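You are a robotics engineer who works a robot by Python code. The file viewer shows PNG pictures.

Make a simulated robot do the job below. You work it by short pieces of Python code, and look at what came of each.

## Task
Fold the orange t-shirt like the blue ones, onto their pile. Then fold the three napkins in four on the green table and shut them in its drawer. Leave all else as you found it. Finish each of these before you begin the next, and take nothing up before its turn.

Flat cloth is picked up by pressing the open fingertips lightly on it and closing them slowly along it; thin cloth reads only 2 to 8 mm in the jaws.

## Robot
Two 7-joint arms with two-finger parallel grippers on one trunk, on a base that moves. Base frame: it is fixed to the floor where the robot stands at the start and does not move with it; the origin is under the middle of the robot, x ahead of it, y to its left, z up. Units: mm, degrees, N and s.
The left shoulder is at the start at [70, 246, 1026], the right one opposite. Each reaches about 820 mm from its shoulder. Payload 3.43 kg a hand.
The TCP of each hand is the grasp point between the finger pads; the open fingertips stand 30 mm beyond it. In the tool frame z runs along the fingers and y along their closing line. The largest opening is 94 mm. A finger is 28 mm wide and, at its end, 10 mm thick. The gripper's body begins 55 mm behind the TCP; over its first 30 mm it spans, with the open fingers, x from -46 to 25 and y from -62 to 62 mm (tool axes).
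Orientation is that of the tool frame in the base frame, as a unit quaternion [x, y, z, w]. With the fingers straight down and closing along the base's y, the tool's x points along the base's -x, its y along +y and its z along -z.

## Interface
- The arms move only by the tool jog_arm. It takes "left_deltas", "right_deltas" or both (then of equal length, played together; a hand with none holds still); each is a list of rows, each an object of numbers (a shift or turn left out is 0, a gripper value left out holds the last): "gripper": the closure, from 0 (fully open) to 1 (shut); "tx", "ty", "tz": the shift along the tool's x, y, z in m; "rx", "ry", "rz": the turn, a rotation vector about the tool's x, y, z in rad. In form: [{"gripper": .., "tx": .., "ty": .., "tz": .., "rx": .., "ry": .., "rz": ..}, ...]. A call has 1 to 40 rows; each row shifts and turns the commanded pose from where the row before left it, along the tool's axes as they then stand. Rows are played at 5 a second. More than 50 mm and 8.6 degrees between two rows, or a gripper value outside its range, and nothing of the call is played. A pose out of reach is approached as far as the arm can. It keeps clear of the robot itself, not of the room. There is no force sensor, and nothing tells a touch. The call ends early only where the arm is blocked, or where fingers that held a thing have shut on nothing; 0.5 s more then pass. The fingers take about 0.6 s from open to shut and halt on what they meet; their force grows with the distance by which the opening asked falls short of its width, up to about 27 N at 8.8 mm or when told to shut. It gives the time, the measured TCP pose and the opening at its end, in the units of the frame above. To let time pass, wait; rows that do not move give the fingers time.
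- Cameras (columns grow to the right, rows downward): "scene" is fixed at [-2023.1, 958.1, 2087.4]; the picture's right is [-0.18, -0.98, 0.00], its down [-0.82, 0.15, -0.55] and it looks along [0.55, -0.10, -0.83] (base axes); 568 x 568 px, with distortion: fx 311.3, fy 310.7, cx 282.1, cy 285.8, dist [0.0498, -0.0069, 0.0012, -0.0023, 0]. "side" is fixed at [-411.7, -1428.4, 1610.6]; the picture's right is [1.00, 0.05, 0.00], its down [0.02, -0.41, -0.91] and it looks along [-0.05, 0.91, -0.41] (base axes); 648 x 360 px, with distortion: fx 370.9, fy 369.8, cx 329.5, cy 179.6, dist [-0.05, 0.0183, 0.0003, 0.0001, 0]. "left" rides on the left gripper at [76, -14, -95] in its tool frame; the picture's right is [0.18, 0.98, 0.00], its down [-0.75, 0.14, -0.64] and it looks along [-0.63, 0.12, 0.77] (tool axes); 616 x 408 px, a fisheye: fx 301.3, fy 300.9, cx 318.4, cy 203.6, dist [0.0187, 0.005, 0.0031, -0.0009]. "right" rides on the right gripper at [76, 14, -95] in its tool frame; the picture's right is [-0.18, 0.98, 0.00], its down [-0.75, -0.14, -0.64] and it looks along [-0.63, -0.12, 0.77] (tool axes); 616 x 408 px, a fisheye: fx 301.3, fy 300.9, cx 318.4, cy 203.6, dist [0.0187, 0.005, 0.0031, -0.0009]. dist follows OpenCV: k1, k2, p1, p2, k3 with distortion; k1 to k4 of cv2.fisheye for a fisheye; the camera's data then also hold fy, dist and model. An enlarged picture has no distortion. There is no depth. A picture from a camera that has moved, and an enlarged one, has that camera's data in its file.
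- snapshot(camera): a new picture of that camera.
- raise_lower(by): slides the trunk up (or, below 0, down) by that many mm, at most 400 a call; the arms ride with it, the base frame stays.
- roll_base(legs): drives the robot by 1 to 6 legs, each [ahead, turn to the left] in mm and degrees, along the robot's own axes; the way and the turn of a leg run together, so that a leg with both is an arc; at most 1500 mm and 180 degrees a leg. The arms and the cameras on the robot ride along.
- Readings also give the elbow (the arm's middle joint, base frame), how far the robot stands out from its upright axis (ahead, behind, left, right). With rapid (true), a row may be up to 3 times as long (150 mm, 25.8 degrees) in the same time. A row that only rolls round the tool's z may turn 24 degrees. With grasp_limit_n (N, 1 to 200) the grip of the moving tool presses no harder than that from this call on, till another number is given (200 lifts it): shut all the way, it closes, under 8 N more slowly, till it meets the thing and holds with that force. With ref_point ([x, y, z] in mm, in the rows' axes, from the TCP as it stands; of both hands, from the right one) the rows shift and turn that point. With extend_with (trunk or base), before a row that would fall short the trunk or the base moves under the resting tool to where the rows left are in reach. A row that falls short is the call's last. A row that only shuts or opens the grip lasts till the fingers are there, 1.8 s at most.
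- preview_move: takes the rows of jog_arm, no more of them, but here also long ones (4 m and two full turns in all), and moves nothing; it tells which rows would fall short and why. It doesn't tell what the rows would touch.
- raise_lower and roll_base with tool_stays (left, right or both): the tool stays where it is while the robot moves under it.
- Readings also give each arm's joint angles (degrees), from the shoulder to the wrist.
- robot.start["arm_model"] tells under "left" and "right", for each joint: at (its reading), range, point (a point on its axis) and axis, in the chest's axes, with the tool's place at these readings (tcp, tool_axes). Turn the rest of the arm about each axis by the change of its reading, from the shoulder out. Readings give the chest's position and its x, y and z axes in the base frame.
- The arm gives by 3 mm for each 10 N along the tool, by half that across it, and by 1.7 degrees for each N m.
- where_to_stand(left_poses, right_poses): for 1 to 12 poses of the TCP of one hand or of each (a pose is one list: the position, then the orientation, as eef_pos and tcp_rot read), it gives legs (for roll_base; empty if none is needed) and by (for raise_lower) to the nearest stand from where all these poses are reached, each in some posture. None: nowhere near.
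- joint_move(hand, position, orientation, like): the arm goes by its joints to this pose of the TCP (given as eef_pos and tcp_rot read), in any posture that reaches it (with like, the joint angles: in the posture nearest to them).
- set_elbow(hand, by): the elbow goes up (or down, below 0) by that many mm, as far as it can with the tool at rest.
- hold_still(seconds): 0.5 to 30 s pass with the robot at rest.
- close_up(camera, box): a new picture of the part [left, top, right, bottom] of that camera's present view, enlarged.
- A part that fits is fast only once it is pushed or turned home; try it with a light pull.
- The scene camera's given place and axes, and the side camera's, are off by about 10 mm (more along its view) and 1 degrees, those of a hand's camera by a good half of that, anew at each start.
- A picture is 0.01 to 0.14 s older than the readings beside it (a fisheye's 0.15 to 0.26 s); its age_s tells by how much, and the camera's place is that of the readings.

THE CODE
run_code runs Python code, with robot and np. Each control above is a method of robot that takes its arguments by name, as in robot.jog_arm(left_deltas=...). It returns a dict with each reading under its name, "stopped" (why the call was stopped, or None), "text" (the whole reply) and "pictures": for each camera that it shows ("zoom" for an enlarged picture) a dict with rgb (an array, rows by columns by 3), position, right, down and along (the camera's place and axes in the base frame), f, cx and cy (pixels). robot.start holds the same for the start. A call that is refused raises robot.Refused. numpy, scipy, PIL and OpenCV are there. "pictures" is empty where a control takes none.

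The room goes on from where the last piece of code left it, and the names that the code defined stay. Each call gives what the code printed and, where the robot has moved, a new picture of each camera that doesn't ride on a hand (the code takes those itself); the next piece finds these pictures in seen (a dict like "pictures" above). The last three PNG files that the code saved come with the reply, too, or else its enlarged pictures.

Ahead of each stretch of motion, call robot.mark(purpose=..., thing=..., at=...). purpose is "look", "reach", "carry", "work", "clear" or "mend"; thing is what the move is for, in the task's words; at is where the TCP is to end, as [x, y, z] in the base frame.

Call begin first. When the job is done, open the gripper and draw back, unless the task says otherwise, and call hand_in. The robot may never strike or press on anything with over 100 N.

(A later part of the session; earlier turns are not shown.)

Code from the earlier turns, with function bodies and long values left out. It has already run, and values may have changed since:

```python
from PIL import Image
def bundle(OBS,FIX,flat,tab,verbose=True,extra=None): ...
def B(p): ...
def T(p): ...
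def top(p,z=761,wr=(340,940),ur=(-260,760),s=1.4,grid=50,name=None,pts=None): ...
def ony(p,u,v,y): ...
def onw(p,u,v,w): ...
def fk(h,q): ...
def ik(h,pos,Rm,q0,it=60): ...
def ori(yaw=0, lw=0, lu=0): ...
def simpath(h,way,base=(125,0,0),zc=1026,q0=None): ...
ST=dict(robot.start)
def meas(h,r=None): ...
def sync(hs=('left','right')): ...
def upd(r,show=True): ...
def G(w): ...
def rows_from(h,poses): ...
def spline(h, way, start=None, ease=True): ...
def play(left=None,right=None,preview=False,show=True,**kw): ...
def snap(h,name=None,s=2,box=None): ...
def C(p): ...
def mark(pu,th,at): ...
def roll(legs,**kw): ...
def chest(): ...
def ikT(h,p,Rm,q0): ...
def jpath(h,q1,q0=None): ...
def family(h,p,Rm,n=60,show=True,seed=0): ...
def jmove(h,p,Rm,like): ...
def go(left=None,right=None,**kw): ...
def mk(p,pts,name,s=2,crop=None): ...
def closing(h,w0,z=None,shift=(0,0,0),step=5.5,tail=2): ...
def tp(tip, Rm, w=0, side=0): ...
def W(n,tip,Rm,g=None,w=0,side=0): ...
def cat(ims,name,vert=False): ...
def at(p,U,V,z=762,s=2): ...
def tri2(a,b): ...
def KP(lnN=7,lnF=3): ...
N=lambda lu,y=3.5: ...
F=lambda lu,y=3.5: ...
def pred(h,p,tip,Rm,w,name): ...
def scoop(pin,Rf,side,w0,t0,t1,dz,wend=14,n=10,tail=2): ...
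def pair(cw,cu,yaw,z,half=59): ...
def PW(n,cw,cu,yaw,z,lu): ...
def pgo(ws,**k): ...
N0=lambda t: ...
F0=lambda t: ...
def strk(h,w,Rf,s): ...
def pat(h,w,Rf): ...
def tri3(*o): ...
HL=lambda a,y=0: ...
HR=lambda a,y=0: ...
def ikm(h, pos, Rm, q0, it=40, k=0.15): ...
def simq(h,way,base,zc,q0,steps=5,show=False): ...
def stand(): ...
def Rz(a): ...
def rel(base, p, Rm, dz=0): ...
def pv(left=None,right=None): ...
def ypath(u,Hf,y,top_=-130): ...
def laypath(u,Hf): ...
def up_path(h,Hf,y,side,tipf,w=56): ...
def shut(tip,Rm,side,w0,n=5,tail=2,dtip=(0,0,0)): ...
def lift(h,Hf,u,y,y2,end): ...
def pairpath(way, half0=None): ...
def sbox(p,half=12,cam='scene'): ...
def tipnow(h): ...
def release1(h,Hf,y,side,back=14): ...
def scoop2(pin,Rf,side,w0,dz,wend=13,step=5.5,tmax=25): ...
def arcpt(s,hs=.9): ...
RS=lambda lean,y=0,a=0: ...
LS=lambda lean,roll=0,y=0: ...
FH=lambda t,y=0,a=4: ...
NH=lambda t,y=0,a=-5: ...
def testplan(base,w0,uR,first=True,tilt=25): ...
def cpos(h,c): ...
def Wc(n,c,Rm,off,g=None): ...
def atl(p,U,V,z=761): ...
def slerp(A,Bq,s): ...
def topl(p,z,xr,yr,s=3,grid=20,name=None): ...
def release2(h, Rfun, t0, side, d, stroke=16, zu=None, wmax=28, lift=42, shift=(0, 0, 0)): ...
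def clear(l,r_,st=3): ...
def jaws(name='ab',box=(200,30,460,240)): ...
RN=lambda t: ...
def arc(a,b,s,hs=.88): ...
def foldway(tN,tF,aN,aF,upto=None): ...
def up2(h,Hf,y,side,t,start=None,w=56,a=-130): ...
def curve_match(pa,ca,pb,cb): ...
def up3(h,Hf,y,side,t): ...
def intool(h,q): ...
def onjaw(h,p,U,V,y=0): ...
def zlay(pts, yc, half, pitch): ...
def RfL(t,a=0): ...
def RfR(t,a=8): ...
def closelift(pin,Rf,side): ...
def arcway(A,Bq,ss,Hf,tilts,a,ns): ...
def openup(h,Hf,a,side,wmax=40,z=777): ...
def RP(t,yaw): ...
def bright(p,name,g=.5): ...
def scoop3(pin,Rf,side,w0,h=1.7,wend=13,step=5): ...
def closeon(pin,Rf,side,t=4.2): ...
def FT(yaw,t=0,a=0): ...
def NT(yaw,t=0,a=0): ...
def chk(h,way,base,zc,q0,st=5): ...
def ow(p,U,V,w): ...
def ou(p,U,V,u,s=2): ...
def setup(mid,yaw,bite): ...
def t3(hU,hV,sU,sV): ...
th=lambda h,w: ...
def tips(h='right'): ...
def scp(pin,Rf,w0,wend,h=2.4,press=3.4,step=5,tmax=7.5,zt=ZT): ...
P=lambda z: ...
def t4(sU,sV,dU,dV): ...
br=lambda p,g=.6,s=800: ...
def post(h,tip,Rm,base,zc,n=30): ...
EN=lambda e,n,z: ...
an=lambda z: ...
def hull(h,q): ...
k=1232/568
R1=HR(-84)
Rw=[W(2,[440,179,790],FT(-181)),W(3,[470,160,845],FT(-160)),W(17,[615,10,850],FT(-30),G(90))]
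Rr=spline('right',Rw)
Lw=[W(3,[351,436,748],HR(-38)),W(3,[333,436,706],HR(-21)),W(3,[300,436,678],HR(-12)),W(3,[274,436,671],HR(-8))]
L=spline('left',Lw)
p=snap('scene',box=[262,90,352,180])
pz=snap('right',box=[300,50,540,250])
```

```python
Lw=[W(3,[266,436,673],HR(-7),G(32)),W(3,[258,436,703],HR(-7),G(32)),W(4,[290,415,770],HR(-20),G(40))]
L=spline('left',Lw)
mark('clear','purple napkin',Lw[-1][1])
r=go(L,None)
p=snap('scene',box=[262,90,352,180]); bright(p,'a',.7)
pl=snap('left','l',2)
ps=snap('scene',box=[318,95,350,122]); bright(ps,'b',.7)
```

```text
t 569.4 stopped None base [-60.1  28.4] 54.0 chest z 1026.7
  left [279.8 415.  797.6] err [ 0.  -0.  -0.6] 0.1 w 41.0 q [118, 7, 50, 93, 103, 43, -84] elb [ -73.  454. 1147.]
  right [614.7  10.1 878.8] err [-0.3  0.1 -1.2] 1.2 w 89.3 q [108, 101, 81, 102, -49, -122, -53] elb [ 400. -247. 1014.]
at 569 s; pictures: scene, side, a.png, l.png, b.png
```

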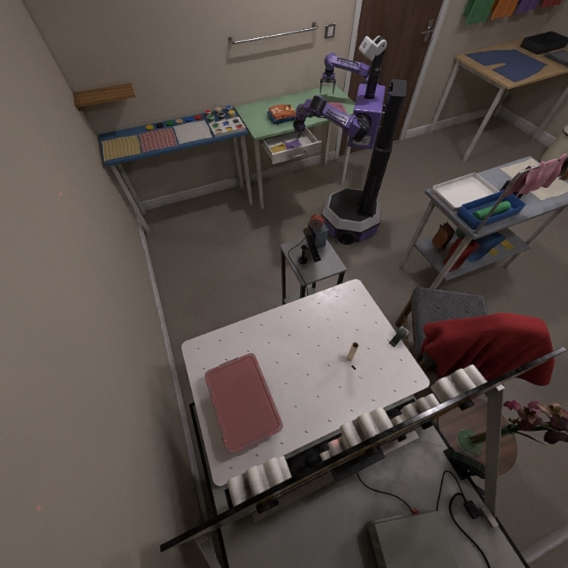

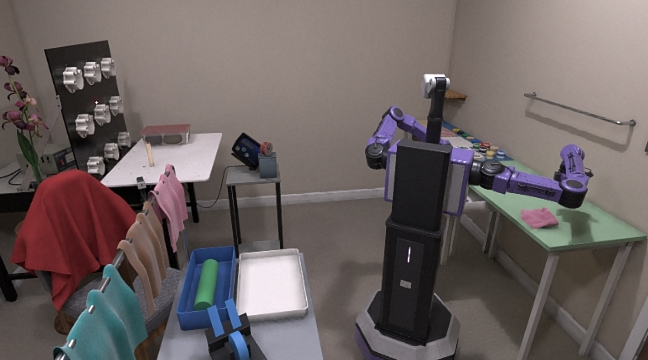

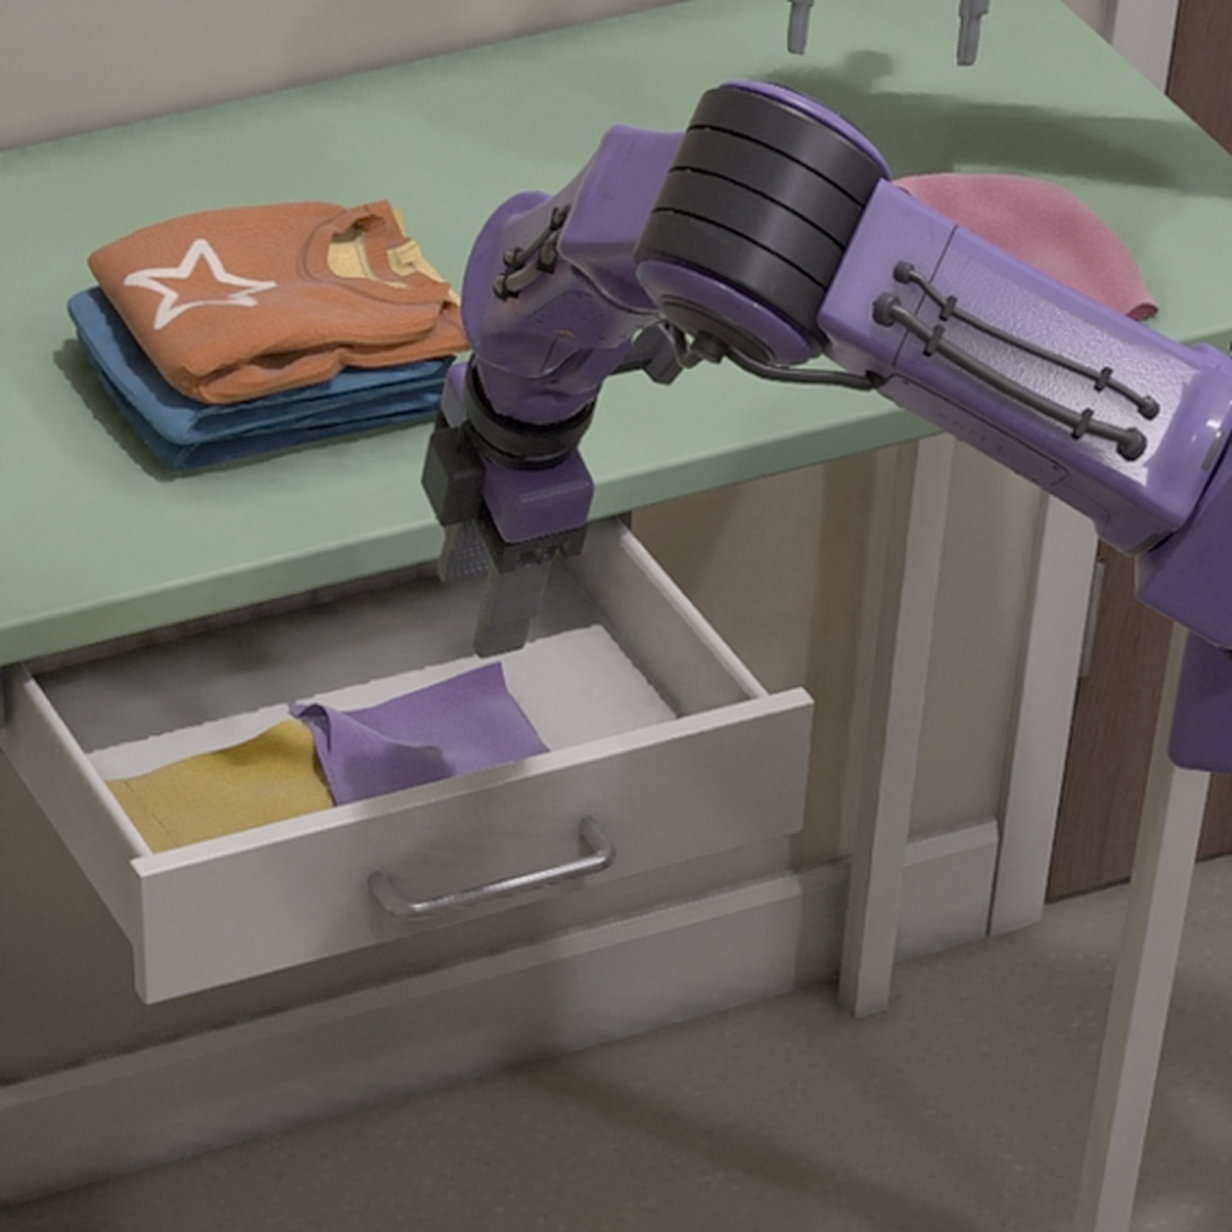

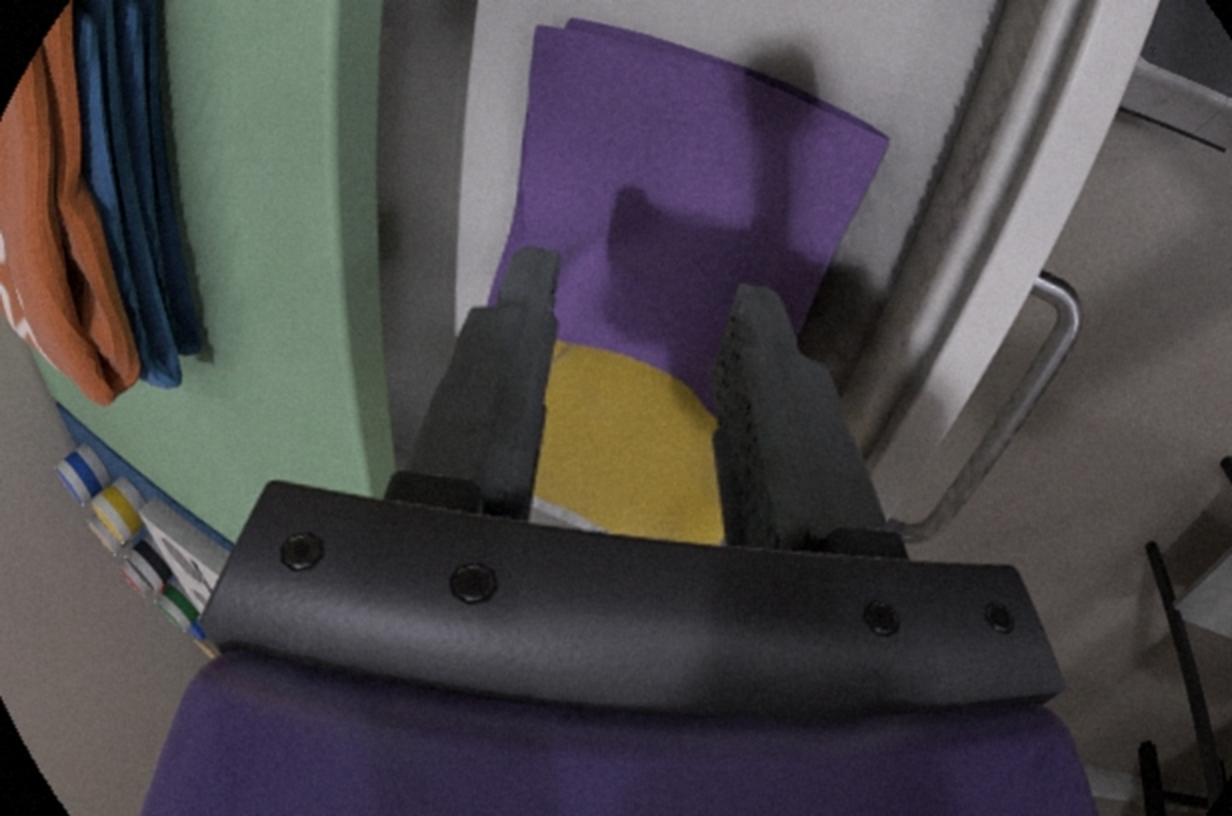

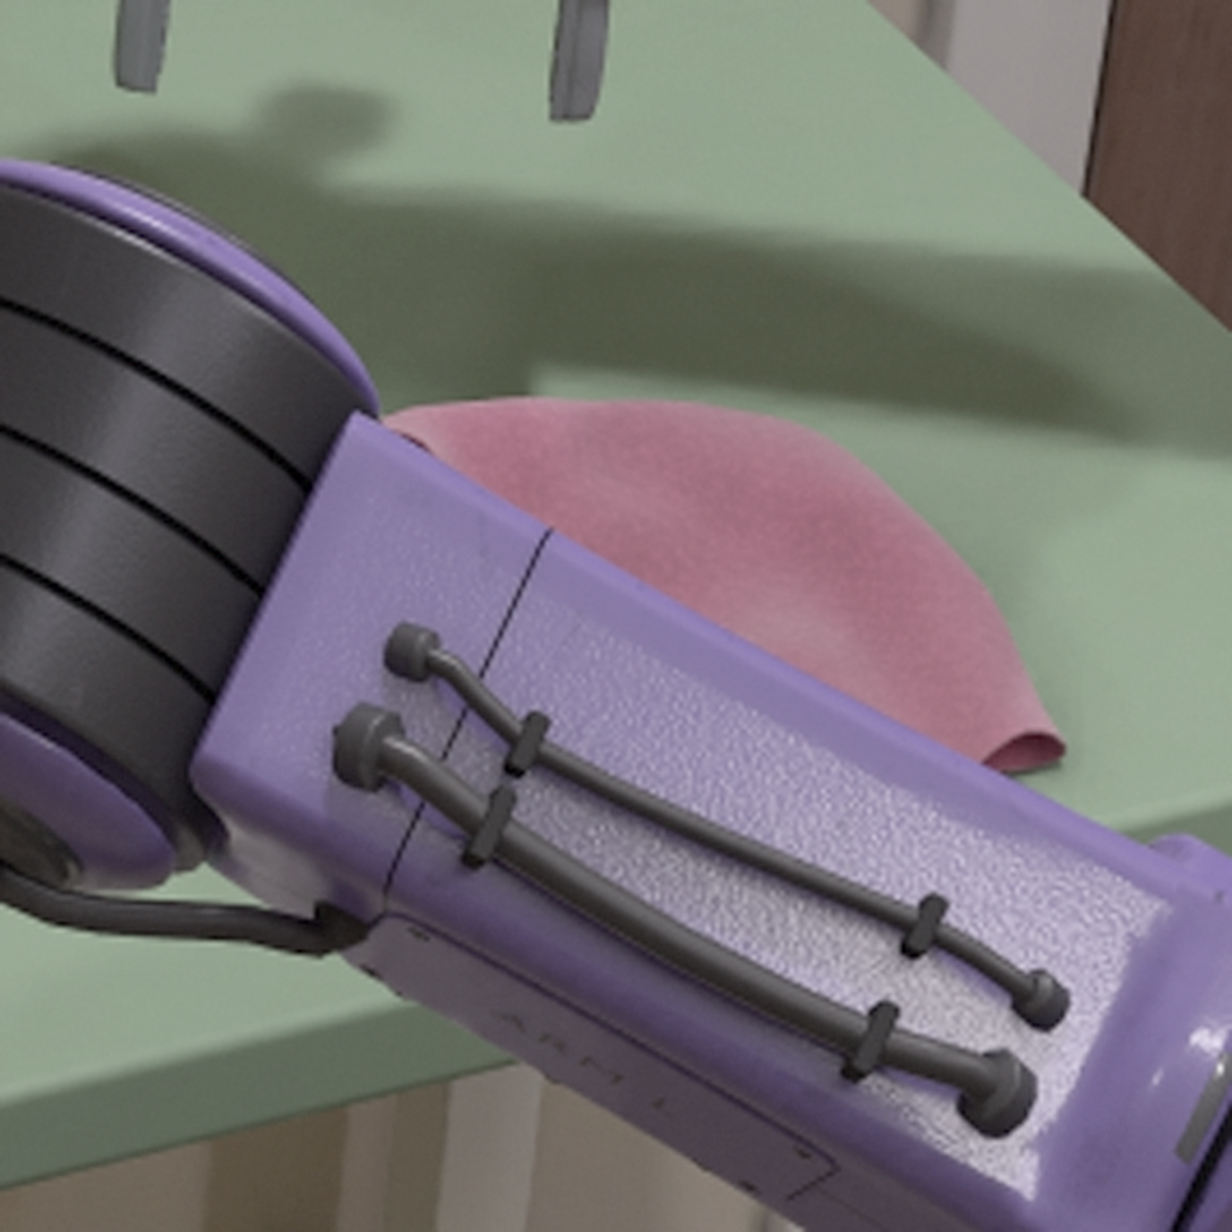

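```python
psd=snap('side',box=[515,198,565,238]); 
Image.fromarray((255*(psd['rgb']/255.)**.8).astype(np.uint8)).resize((1232,int(1232*psd['rgb'].shape[0]/psd['rgb'].shape[1])),Image.LANCZOS).save('s.png')
print(pz['rgb'].shape,psd['rgb'].shape,p['rgb'].shape)
kz=1232/pz['rgb'].shape[1]
print('upper tip',tri2((pz,125,762,kz),(p,885,186,k)),tri2((pz,125,762,kz),(p,868,198,k)))
print('lower tip',tri2((pz,92,790,kz),(p,850,238,k)),tri2((pz,92,790,kz),(p,862,232,k)))
print('C3',tri2((pz,157,1014,kz),(p,839,327,k)),'C4',tri2((pz,305,1028,kz),(p,903,340,k)),'C1',tri2((pz,492,1016,kz),(p,987,346,k)))
for q in [(785,400),(720,378),(470,480),(380,560),(250,680),(165,750),(960,840),(900,885)]:
    print(q,[at(pz,*q,z,kz).round().tolist() for z in (763,775,790)])
pz2=snap('right',box=[310,140,410,240]); bright(pz2,'z2',.8)
pz3=snap('right',box=[390,65,490,165]); bright(pz3,'z3',.7)
```

```text
(616, 616, 3) (359, 648, 3) (568, 568, 3)
upper tip (array([572.9,  28.7, 792.2]), [5.1, 5.1]) (array([571.9,  35.1, 786.3]), [0.7, 0.7])
lower tip (array([562.4,  51. , 770.8]), [1.3, 1.3]) (array([562.5,  46.6, 773.9]), [4.5, 4.5])
C3 (array([491. ,  91.5, 759.8]), [0.5, 0.5]) C4 (array([461.7,  64.2, 760.2]), [0.4, 0.4]) C1 (array([434.6,  23.6, 760.8]), [0.0, 0.0])
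(785, 400) [[544.0, -89.0, 763.0], [551.0, -86.0, 775.0], [561.0, -83.0, 790.0]]
(720, 378) [[555.0, -82.0, 763.0], [562.0, -80.0, 775.0], [570.0, -77.0, 790.0]]
(470, 480) [[567.0, -41.0, 763.0], [573.0, -41.0, 775.0], [580.0, -41.0, 790.0]]
(380, 560) [[564.0, -21.0, 763.0], [570.0, -22.0, 775.0], [578.0, -23.0, 790.0]]
(250, 680) [[559.0, 13.0, 763.0], [565.0, 10.0, 775.0], [573.0, 6.0, 790.0]]
(165, 750) [[557.0, 37.0, 763.0], [563.0, 32.0, 775.0], [571.0, 27.0, 790.0]]
(960, 840) [[422.0, -85.0, 763.0], [436.0, -82.0, 775.0], [454.0, -79.0, 790.0]]
(900, 885) [[416.0, -71.0, 763.0], [431.0, -69.0, 775.0], [449.0, -67.0, 790.0]]
at 569 s; pictures: s.png, z2.png, z3.png
```

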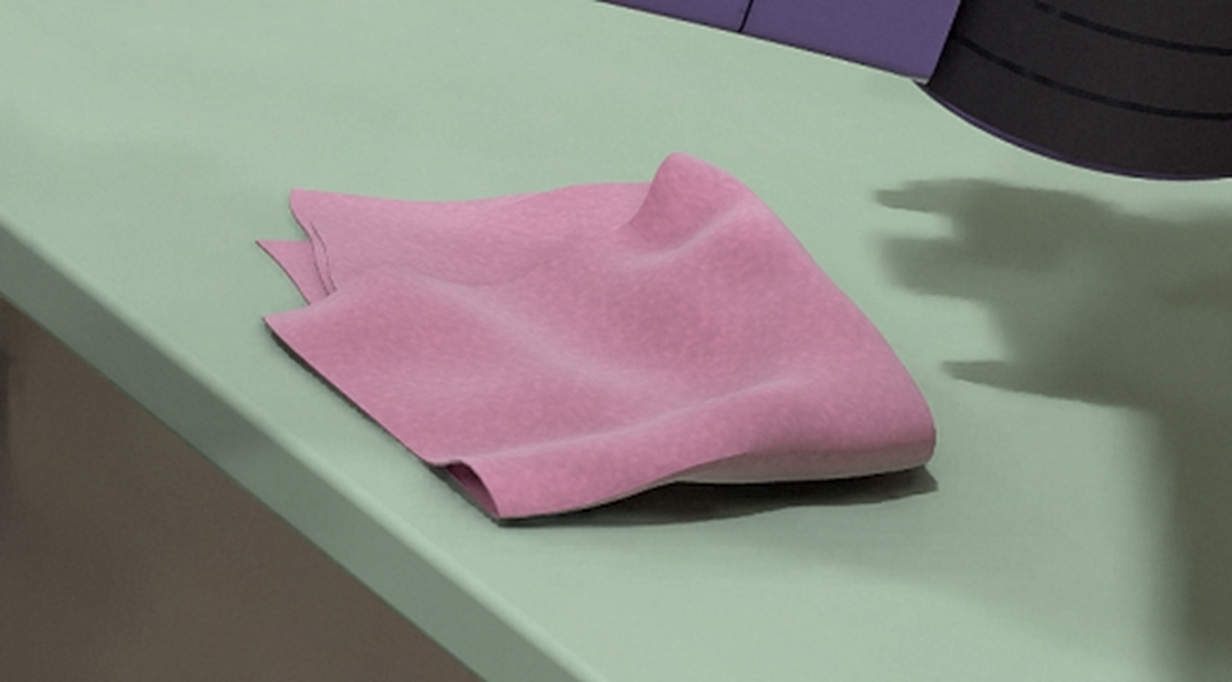

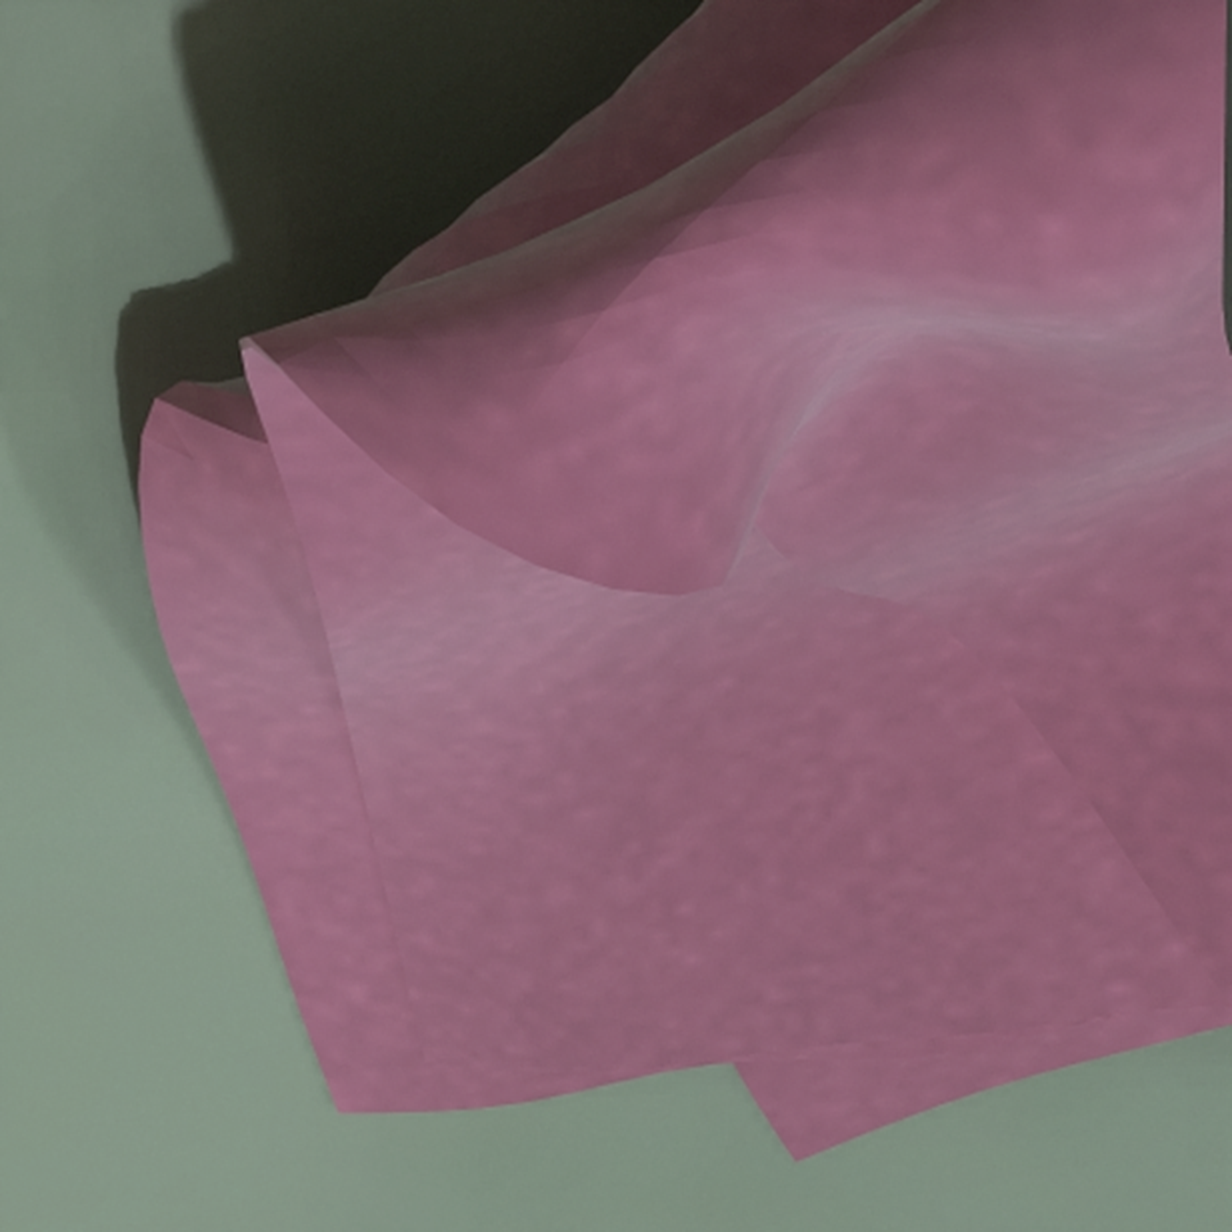

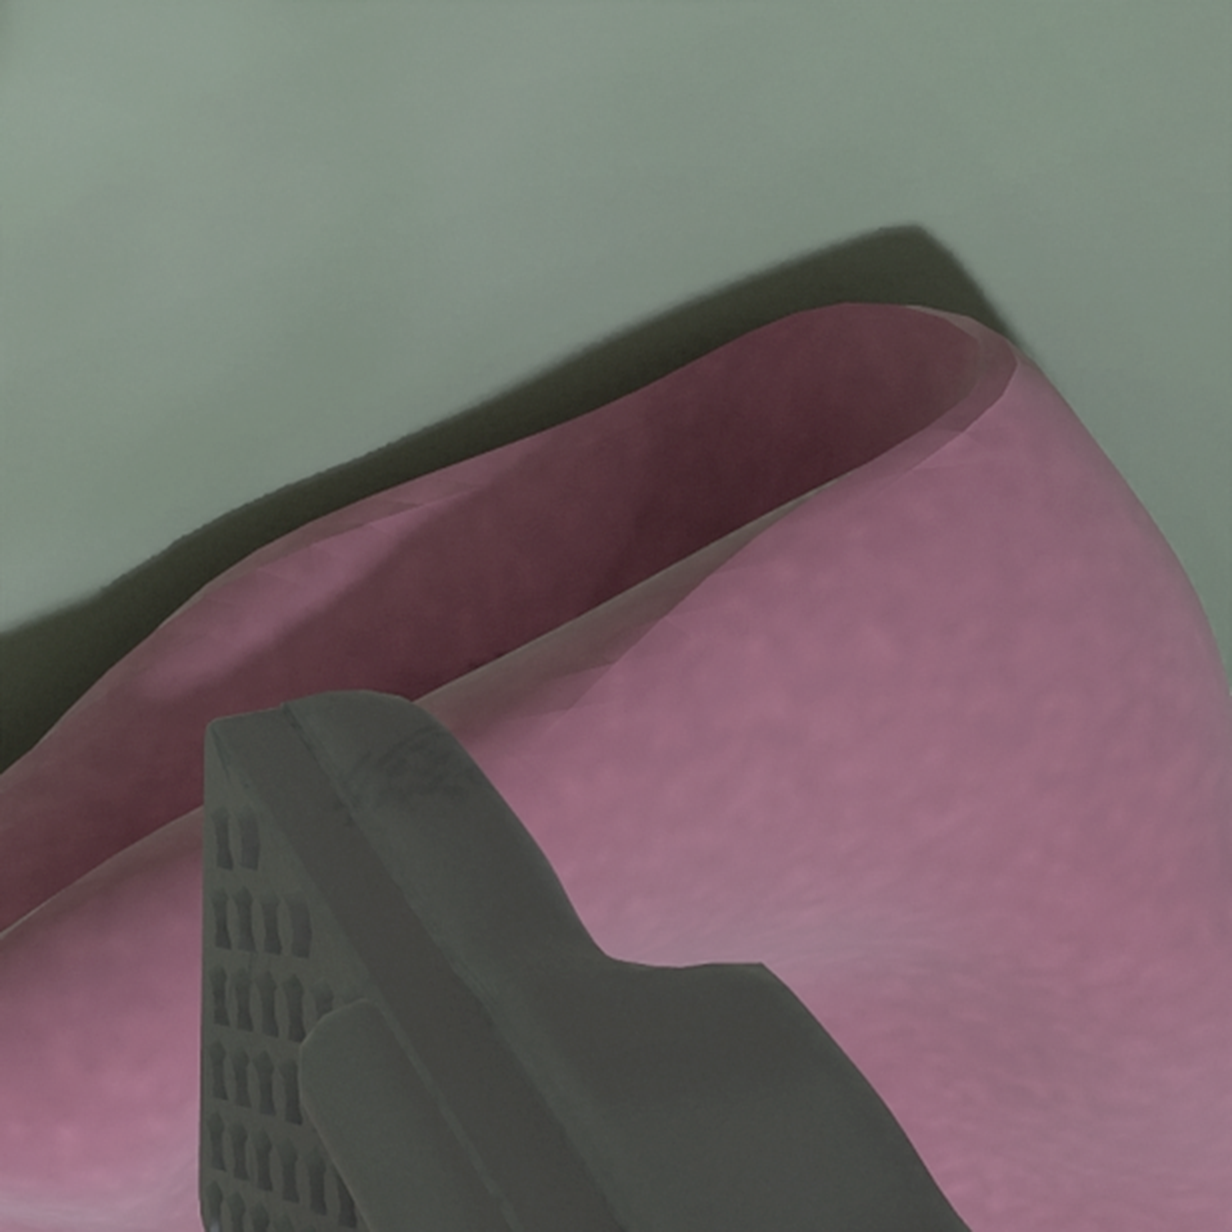

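```python
ks=1232/psd['rgb'].shape[1]
print('C1',tri2((psd,264,319,ks),(p,987,346,k)),'C4',tri2((psd,257,241,ks),(p,903,340,k)),'C3',tri2((psd,293,190,ks),(p,839,327,k)))
for a in [(370,271),(385,268),(400,269)]:
    for b in [(965,298),(955,293),(972,305)]:
        print(a,b,tri2((psd,*a,ks),(p,*b,k)))
print('loop',tri2((psd,678,154,ks),(p,888,186,k)),tri2((psd,630,225,ks),(p,914,218,k)))
kz2=1232/pz2['rgb'].shape[1]
for q in [(245,340),(700,595),(830,587),(905,605),(1010,700),(1090,795),(1170,920)]:
    print(q,[at(pz2,*q,z,kz2).round().tolist() for z in (767,775,785)])
Rw=[W(6,[520,10,830],FT(-75)),W(4,[485,8,800],FT(-95)),W(4,[485,8,767],FT(-95)),W(4,[500,30,795],FT(-105)),W(4,[535,55,770],FT(-119))]
print(simq('right',[(w[1],w[2]) for w in Rw],stand(),1025,ST['right_joint angles'],8,True))
```

```text
C1 (array([436.2,  22.4, 759.5]), [0.3, 0.3]) C4 (array([463.3,  63.8, 759.1]), [0.3, 0.3]) C3 (array([493.7,  90.5, 758.4]), [0.0, 0.0])
(370, 271) (965, 298) (array([466.3,  22.6, 772.6]), [1.0, 1.0])
(370, 271) (955, 293) (array([470.7,  26.4, 772. ]), [3.1, 3.1])
(370, 271) (972, 305) (array([463.1,  20.2, 772.1]), [1.3, 1.3])
(385, 268) (965, 298) (array([469.1,  21.5, 772.6]), [0.4, 0.4])
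(385, 268) (955, 293) (array([473.4,  25.2, 772. ]), [1.7, 1.7])
(385, 268) (972, 305) (array([465.8,  19.1, 772.1]), [2.8, 2.8])
(400, 269) (965, 298) (array([472.1,  20. , 771.9]), [1.4, 1.4])
(400, 269) (955, 293) (array([476.5,  23.8, 771.3]), [0.7, 0.7])
(400, 269) (972, 305) (array([468.8,  17.6, 771.4]), [3.7, 3.7])
loop (array([559.5,  28.5, 797.4]), [0.0, 0.0]) (array([541.5,  18.4, 783.2]), [1.5, 1.5])
(245, 340) [[562.0, 44.0, 767.0], [567.0, 40.0, 775.0], [572.0, 36.0, 785.0]]
(700, 595) [[523.0, 32.0, 767.0], [529.0, 30.0, 775.0], [536.0, 26.0, 785.0]]
(830, 587) [[518.0, 25.0, 767.0], [524.0, 22.0, 775.0], [531.0, 19.0, 785.0]]
(905, 605) [[513.0, 22.0, 767.0], [519.0, 19.0, 775.0], [527.0, 16.0, 785.0]]
(1010, 700) [[500.0, 20.0, 767.0], [507.0, 18.0, 775.0], [515.0, 15.0, 785.0]]
(1090, 795) [[488.0, 21.0, 767.0], [495.0, 18.0, 775.0], [504.0, 15.0, 785.0]]
(1170, 920) [[472.0, 23.0, 767.0], [480.0, 20.0, 775.0], [490.0, 17.0, 785.0]]
right [520.  10. 860.] err 0.2 [ 101.  111.   86.  124.  -49. -120.    3.] marg 20.0 4 elbow [ 364. -285. 1008.] wrist [ 520.   10. 1050.]
right [485.   8. 830.] err 0.1 [  98.  115.   83.  132.  -56. -113.   23.] marg 12.0 4 elbow [ 347. -298. 1008.] wrist [ 485.    8. 1020.]
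right [485.   8. 797.] err 0.0 [  98.  115.   77.  131.  -63. -106.   19.] marg 13.0 4 elbow [ 347. -298. 1005.] wrist [485.   8. 987.]
right [500.  30. 825.] err 0.1 [  97.  109.   82.  127.  -57. -110.   33.] marg 17.0 4 elbow [ 370. -280. 1012.] wrist [ 500.   30. 1015.]
right [535.  55. 800.] err 0.1 [  96.  101.   79.  118.  -61. -104.   43.] marg 26.0 4 elbow [ 400. -251. 1017.] wrist [535.  55. 990.]
(np.float64(0.17261352721543394), np.float64(12.278028206715078), array([  95.8,  101. ,   78.9,  118. ,  -61.1, -103.5,   42.6]))
at 569 s; pictures: none, as the robot has not moved
```

```python
Lw=[W(4,[335,335,785],HR(-44),G(46)),W(3,[355,240,780],HR(-60),G(50)),W(3,[362,188,770],HR(-72),G(50)),W(4,[390,182,763],HR(-84),G(50))]
L=spline('left',Lw)
Rw=[W(9,[553,15,822],FT(-95),G(62)),W(5,[551,15,782],FT(-95),G(62))]
Rr=spline('right',Rw)
print(simq('left',[(w[1],w[2]) for w in Lw],stand(),1025,ST['left_joint angles'],5,False))
mark('mend','pink napkin',Rw[-1][1])
r=go(L,Rr)
print(tips('right'))
pr=snap('right','r',2)
ps=snap('scene',box=[316,95,352,125]); bright(ps,'b',.7)
def sd(name='s',box=[512,196,566,238]):
    q=snap('side',box=box); Image.fromarray((255*(q['rgb']/255.)**.8).astype(np.uint8)).resize((1232,int(1232*q['rgb'].shape[0]/q['rgb'].shape[1])),Image.LANCZOS).save(name+'.png'); return q
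psd=sd()
```

```text
(np.float64(0.05485221863417547), np.float64(25.129946298879617), array([ 55.9,   2.1,  75.5,  96.9, -51.2,  55.9,  -8. ]))
t 572.8 stopped None base [-60.1  28.4] 54.0 chest z 1026.9
  left [360.1 181.8 765.5] err [-0.  -0.2 -0.6] 0.2 w 50.2 q [83, -12, 54, 96, -45, 73, 15] elb [  9. 406. 976.]
  right [551.4  16.  810.6] err [ 0.4  1.  -1.4] 1.2 w 62.1 q [100, 108, 78, 117, -60, -106, 12] elb [ 374. -273. 1010.]
(array([582.3,  13.9, 780.5]), array([515.4,  19.8, 780.7]))
at 573 s; pictures: scene, side, r.png, b.png, s.png
```

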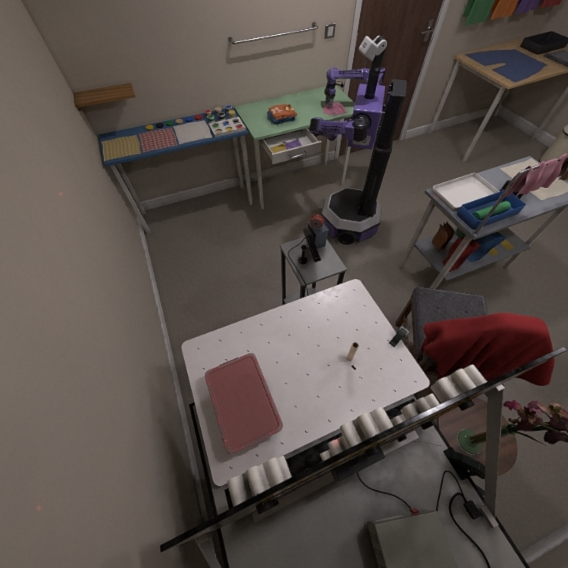

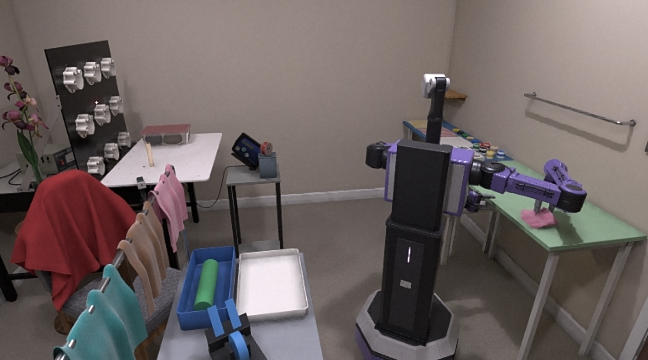

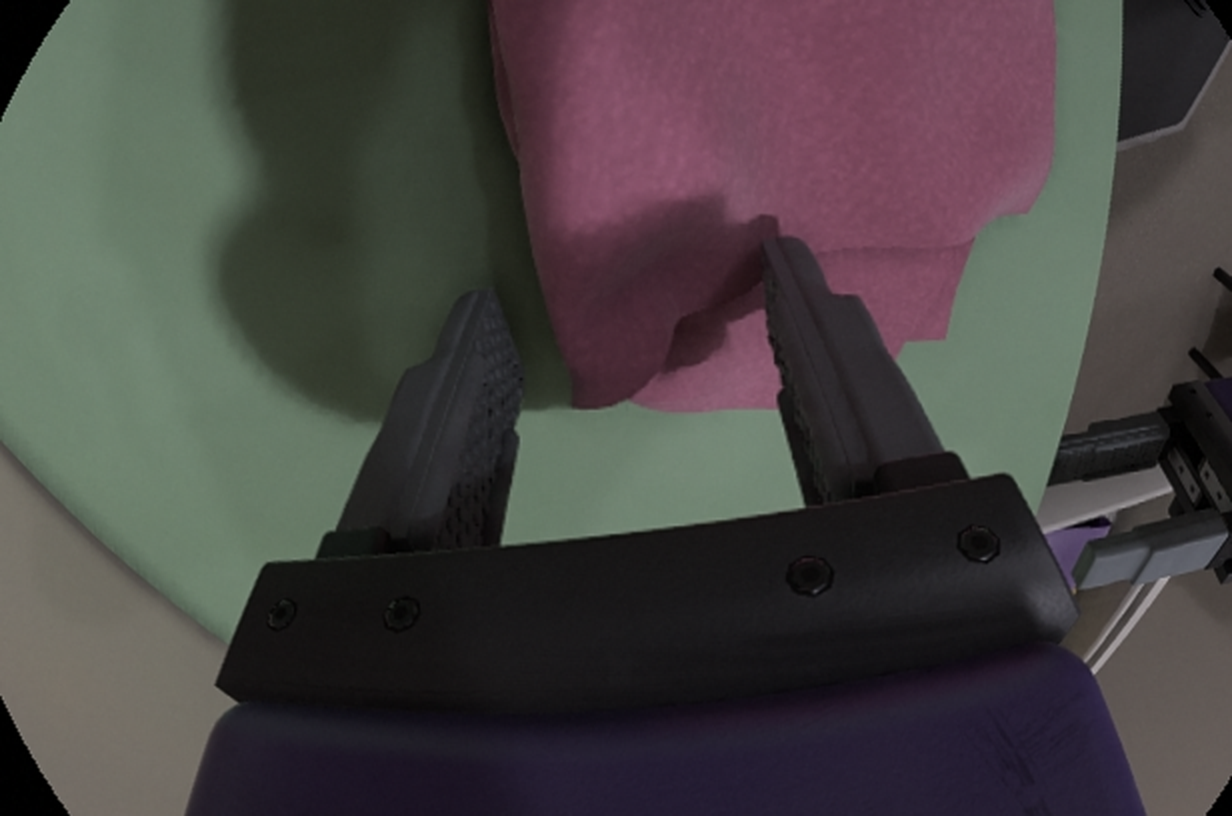

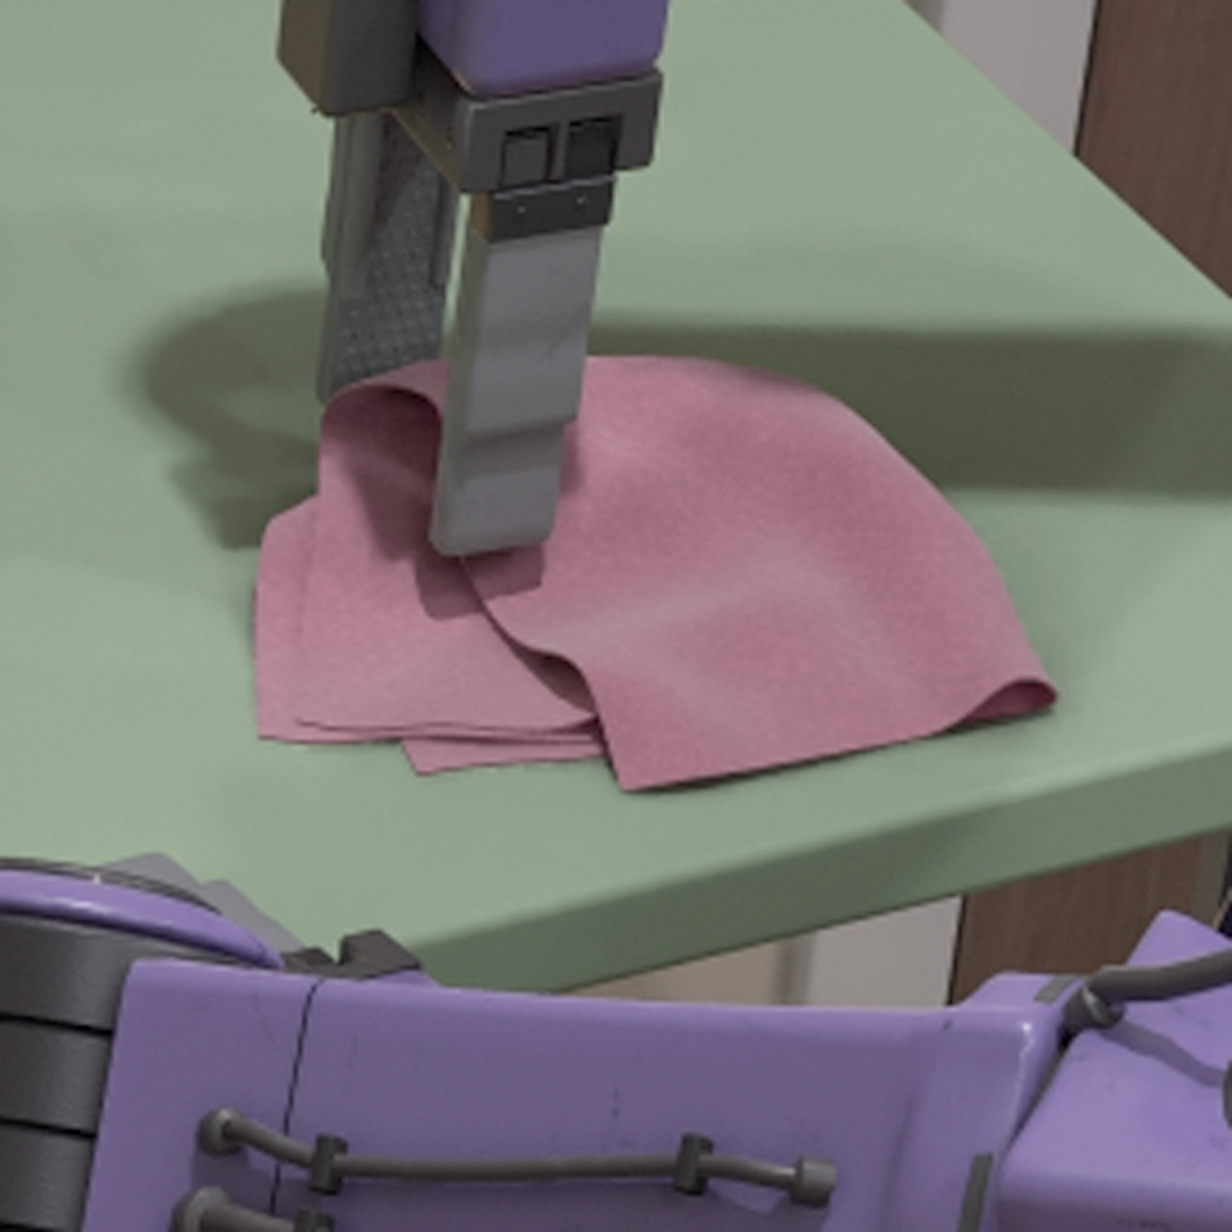

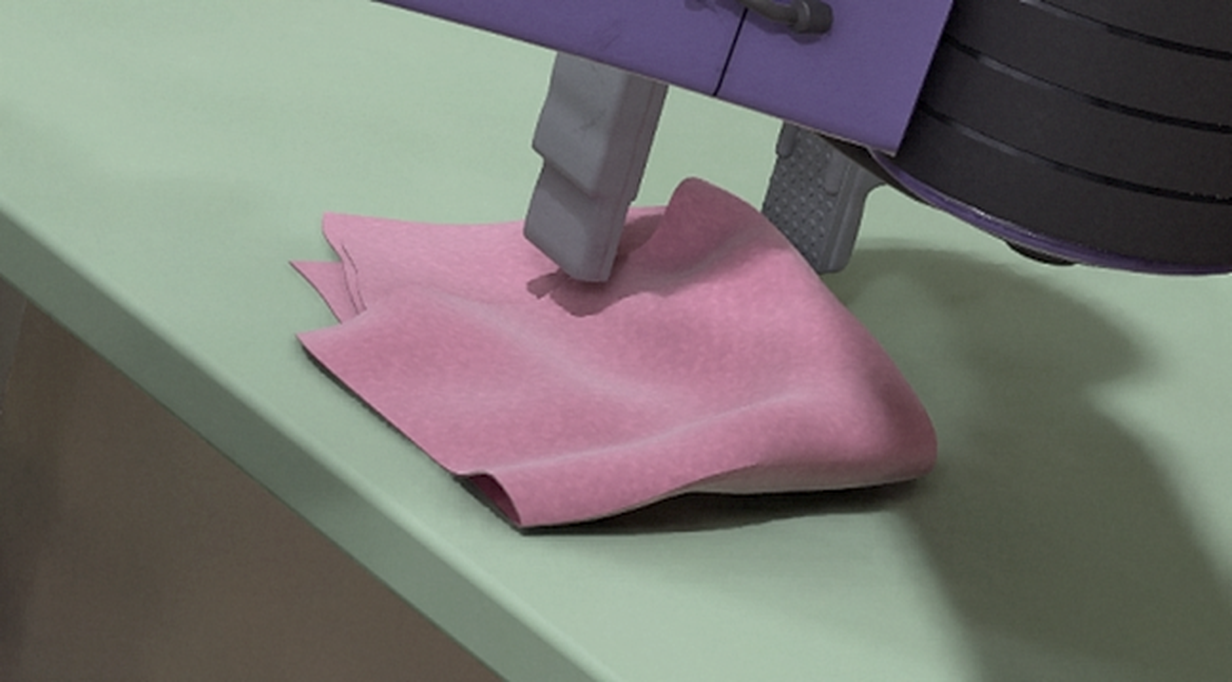

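```python
Rr=spline('right',[W(1,[551,15,778.5],FT(-95),G(60)),W(6,[551,15,779],FT(-95),1.0)],ease=False); Rr+=[Rr[-1]]
r=go(None,Rr)
print(tips('right'))
pr=snap('right','r',2)
ps=snap('scene',box=[316,95,352,125]); bright(ps,'b',.7)
psd=sd()
```

```text
t 593.9 stopped None base [-60.1  28.4] 54.0 chest z 1026.9
  left [359.7 181.9 765.4] err [-0.4 -0.1 -0.7] 0.2 w 50.2 q [83, -12, 54, 96, -45, 73, 15] elb [ 10. 406. 976.]
  right [551.   16.5 808.2] err [-0.   1.5 -0.8] 1.1 w 2.6 q [100, 108, 77, 117, -60, -106, 12] elb [ 374. -273. 1010.]
(array([552.4,  17. , 778.2]), array([544.9,  17.6, 778.2]))
at 594 s; pictures: scene, side, r.png, b.png, s.png
```

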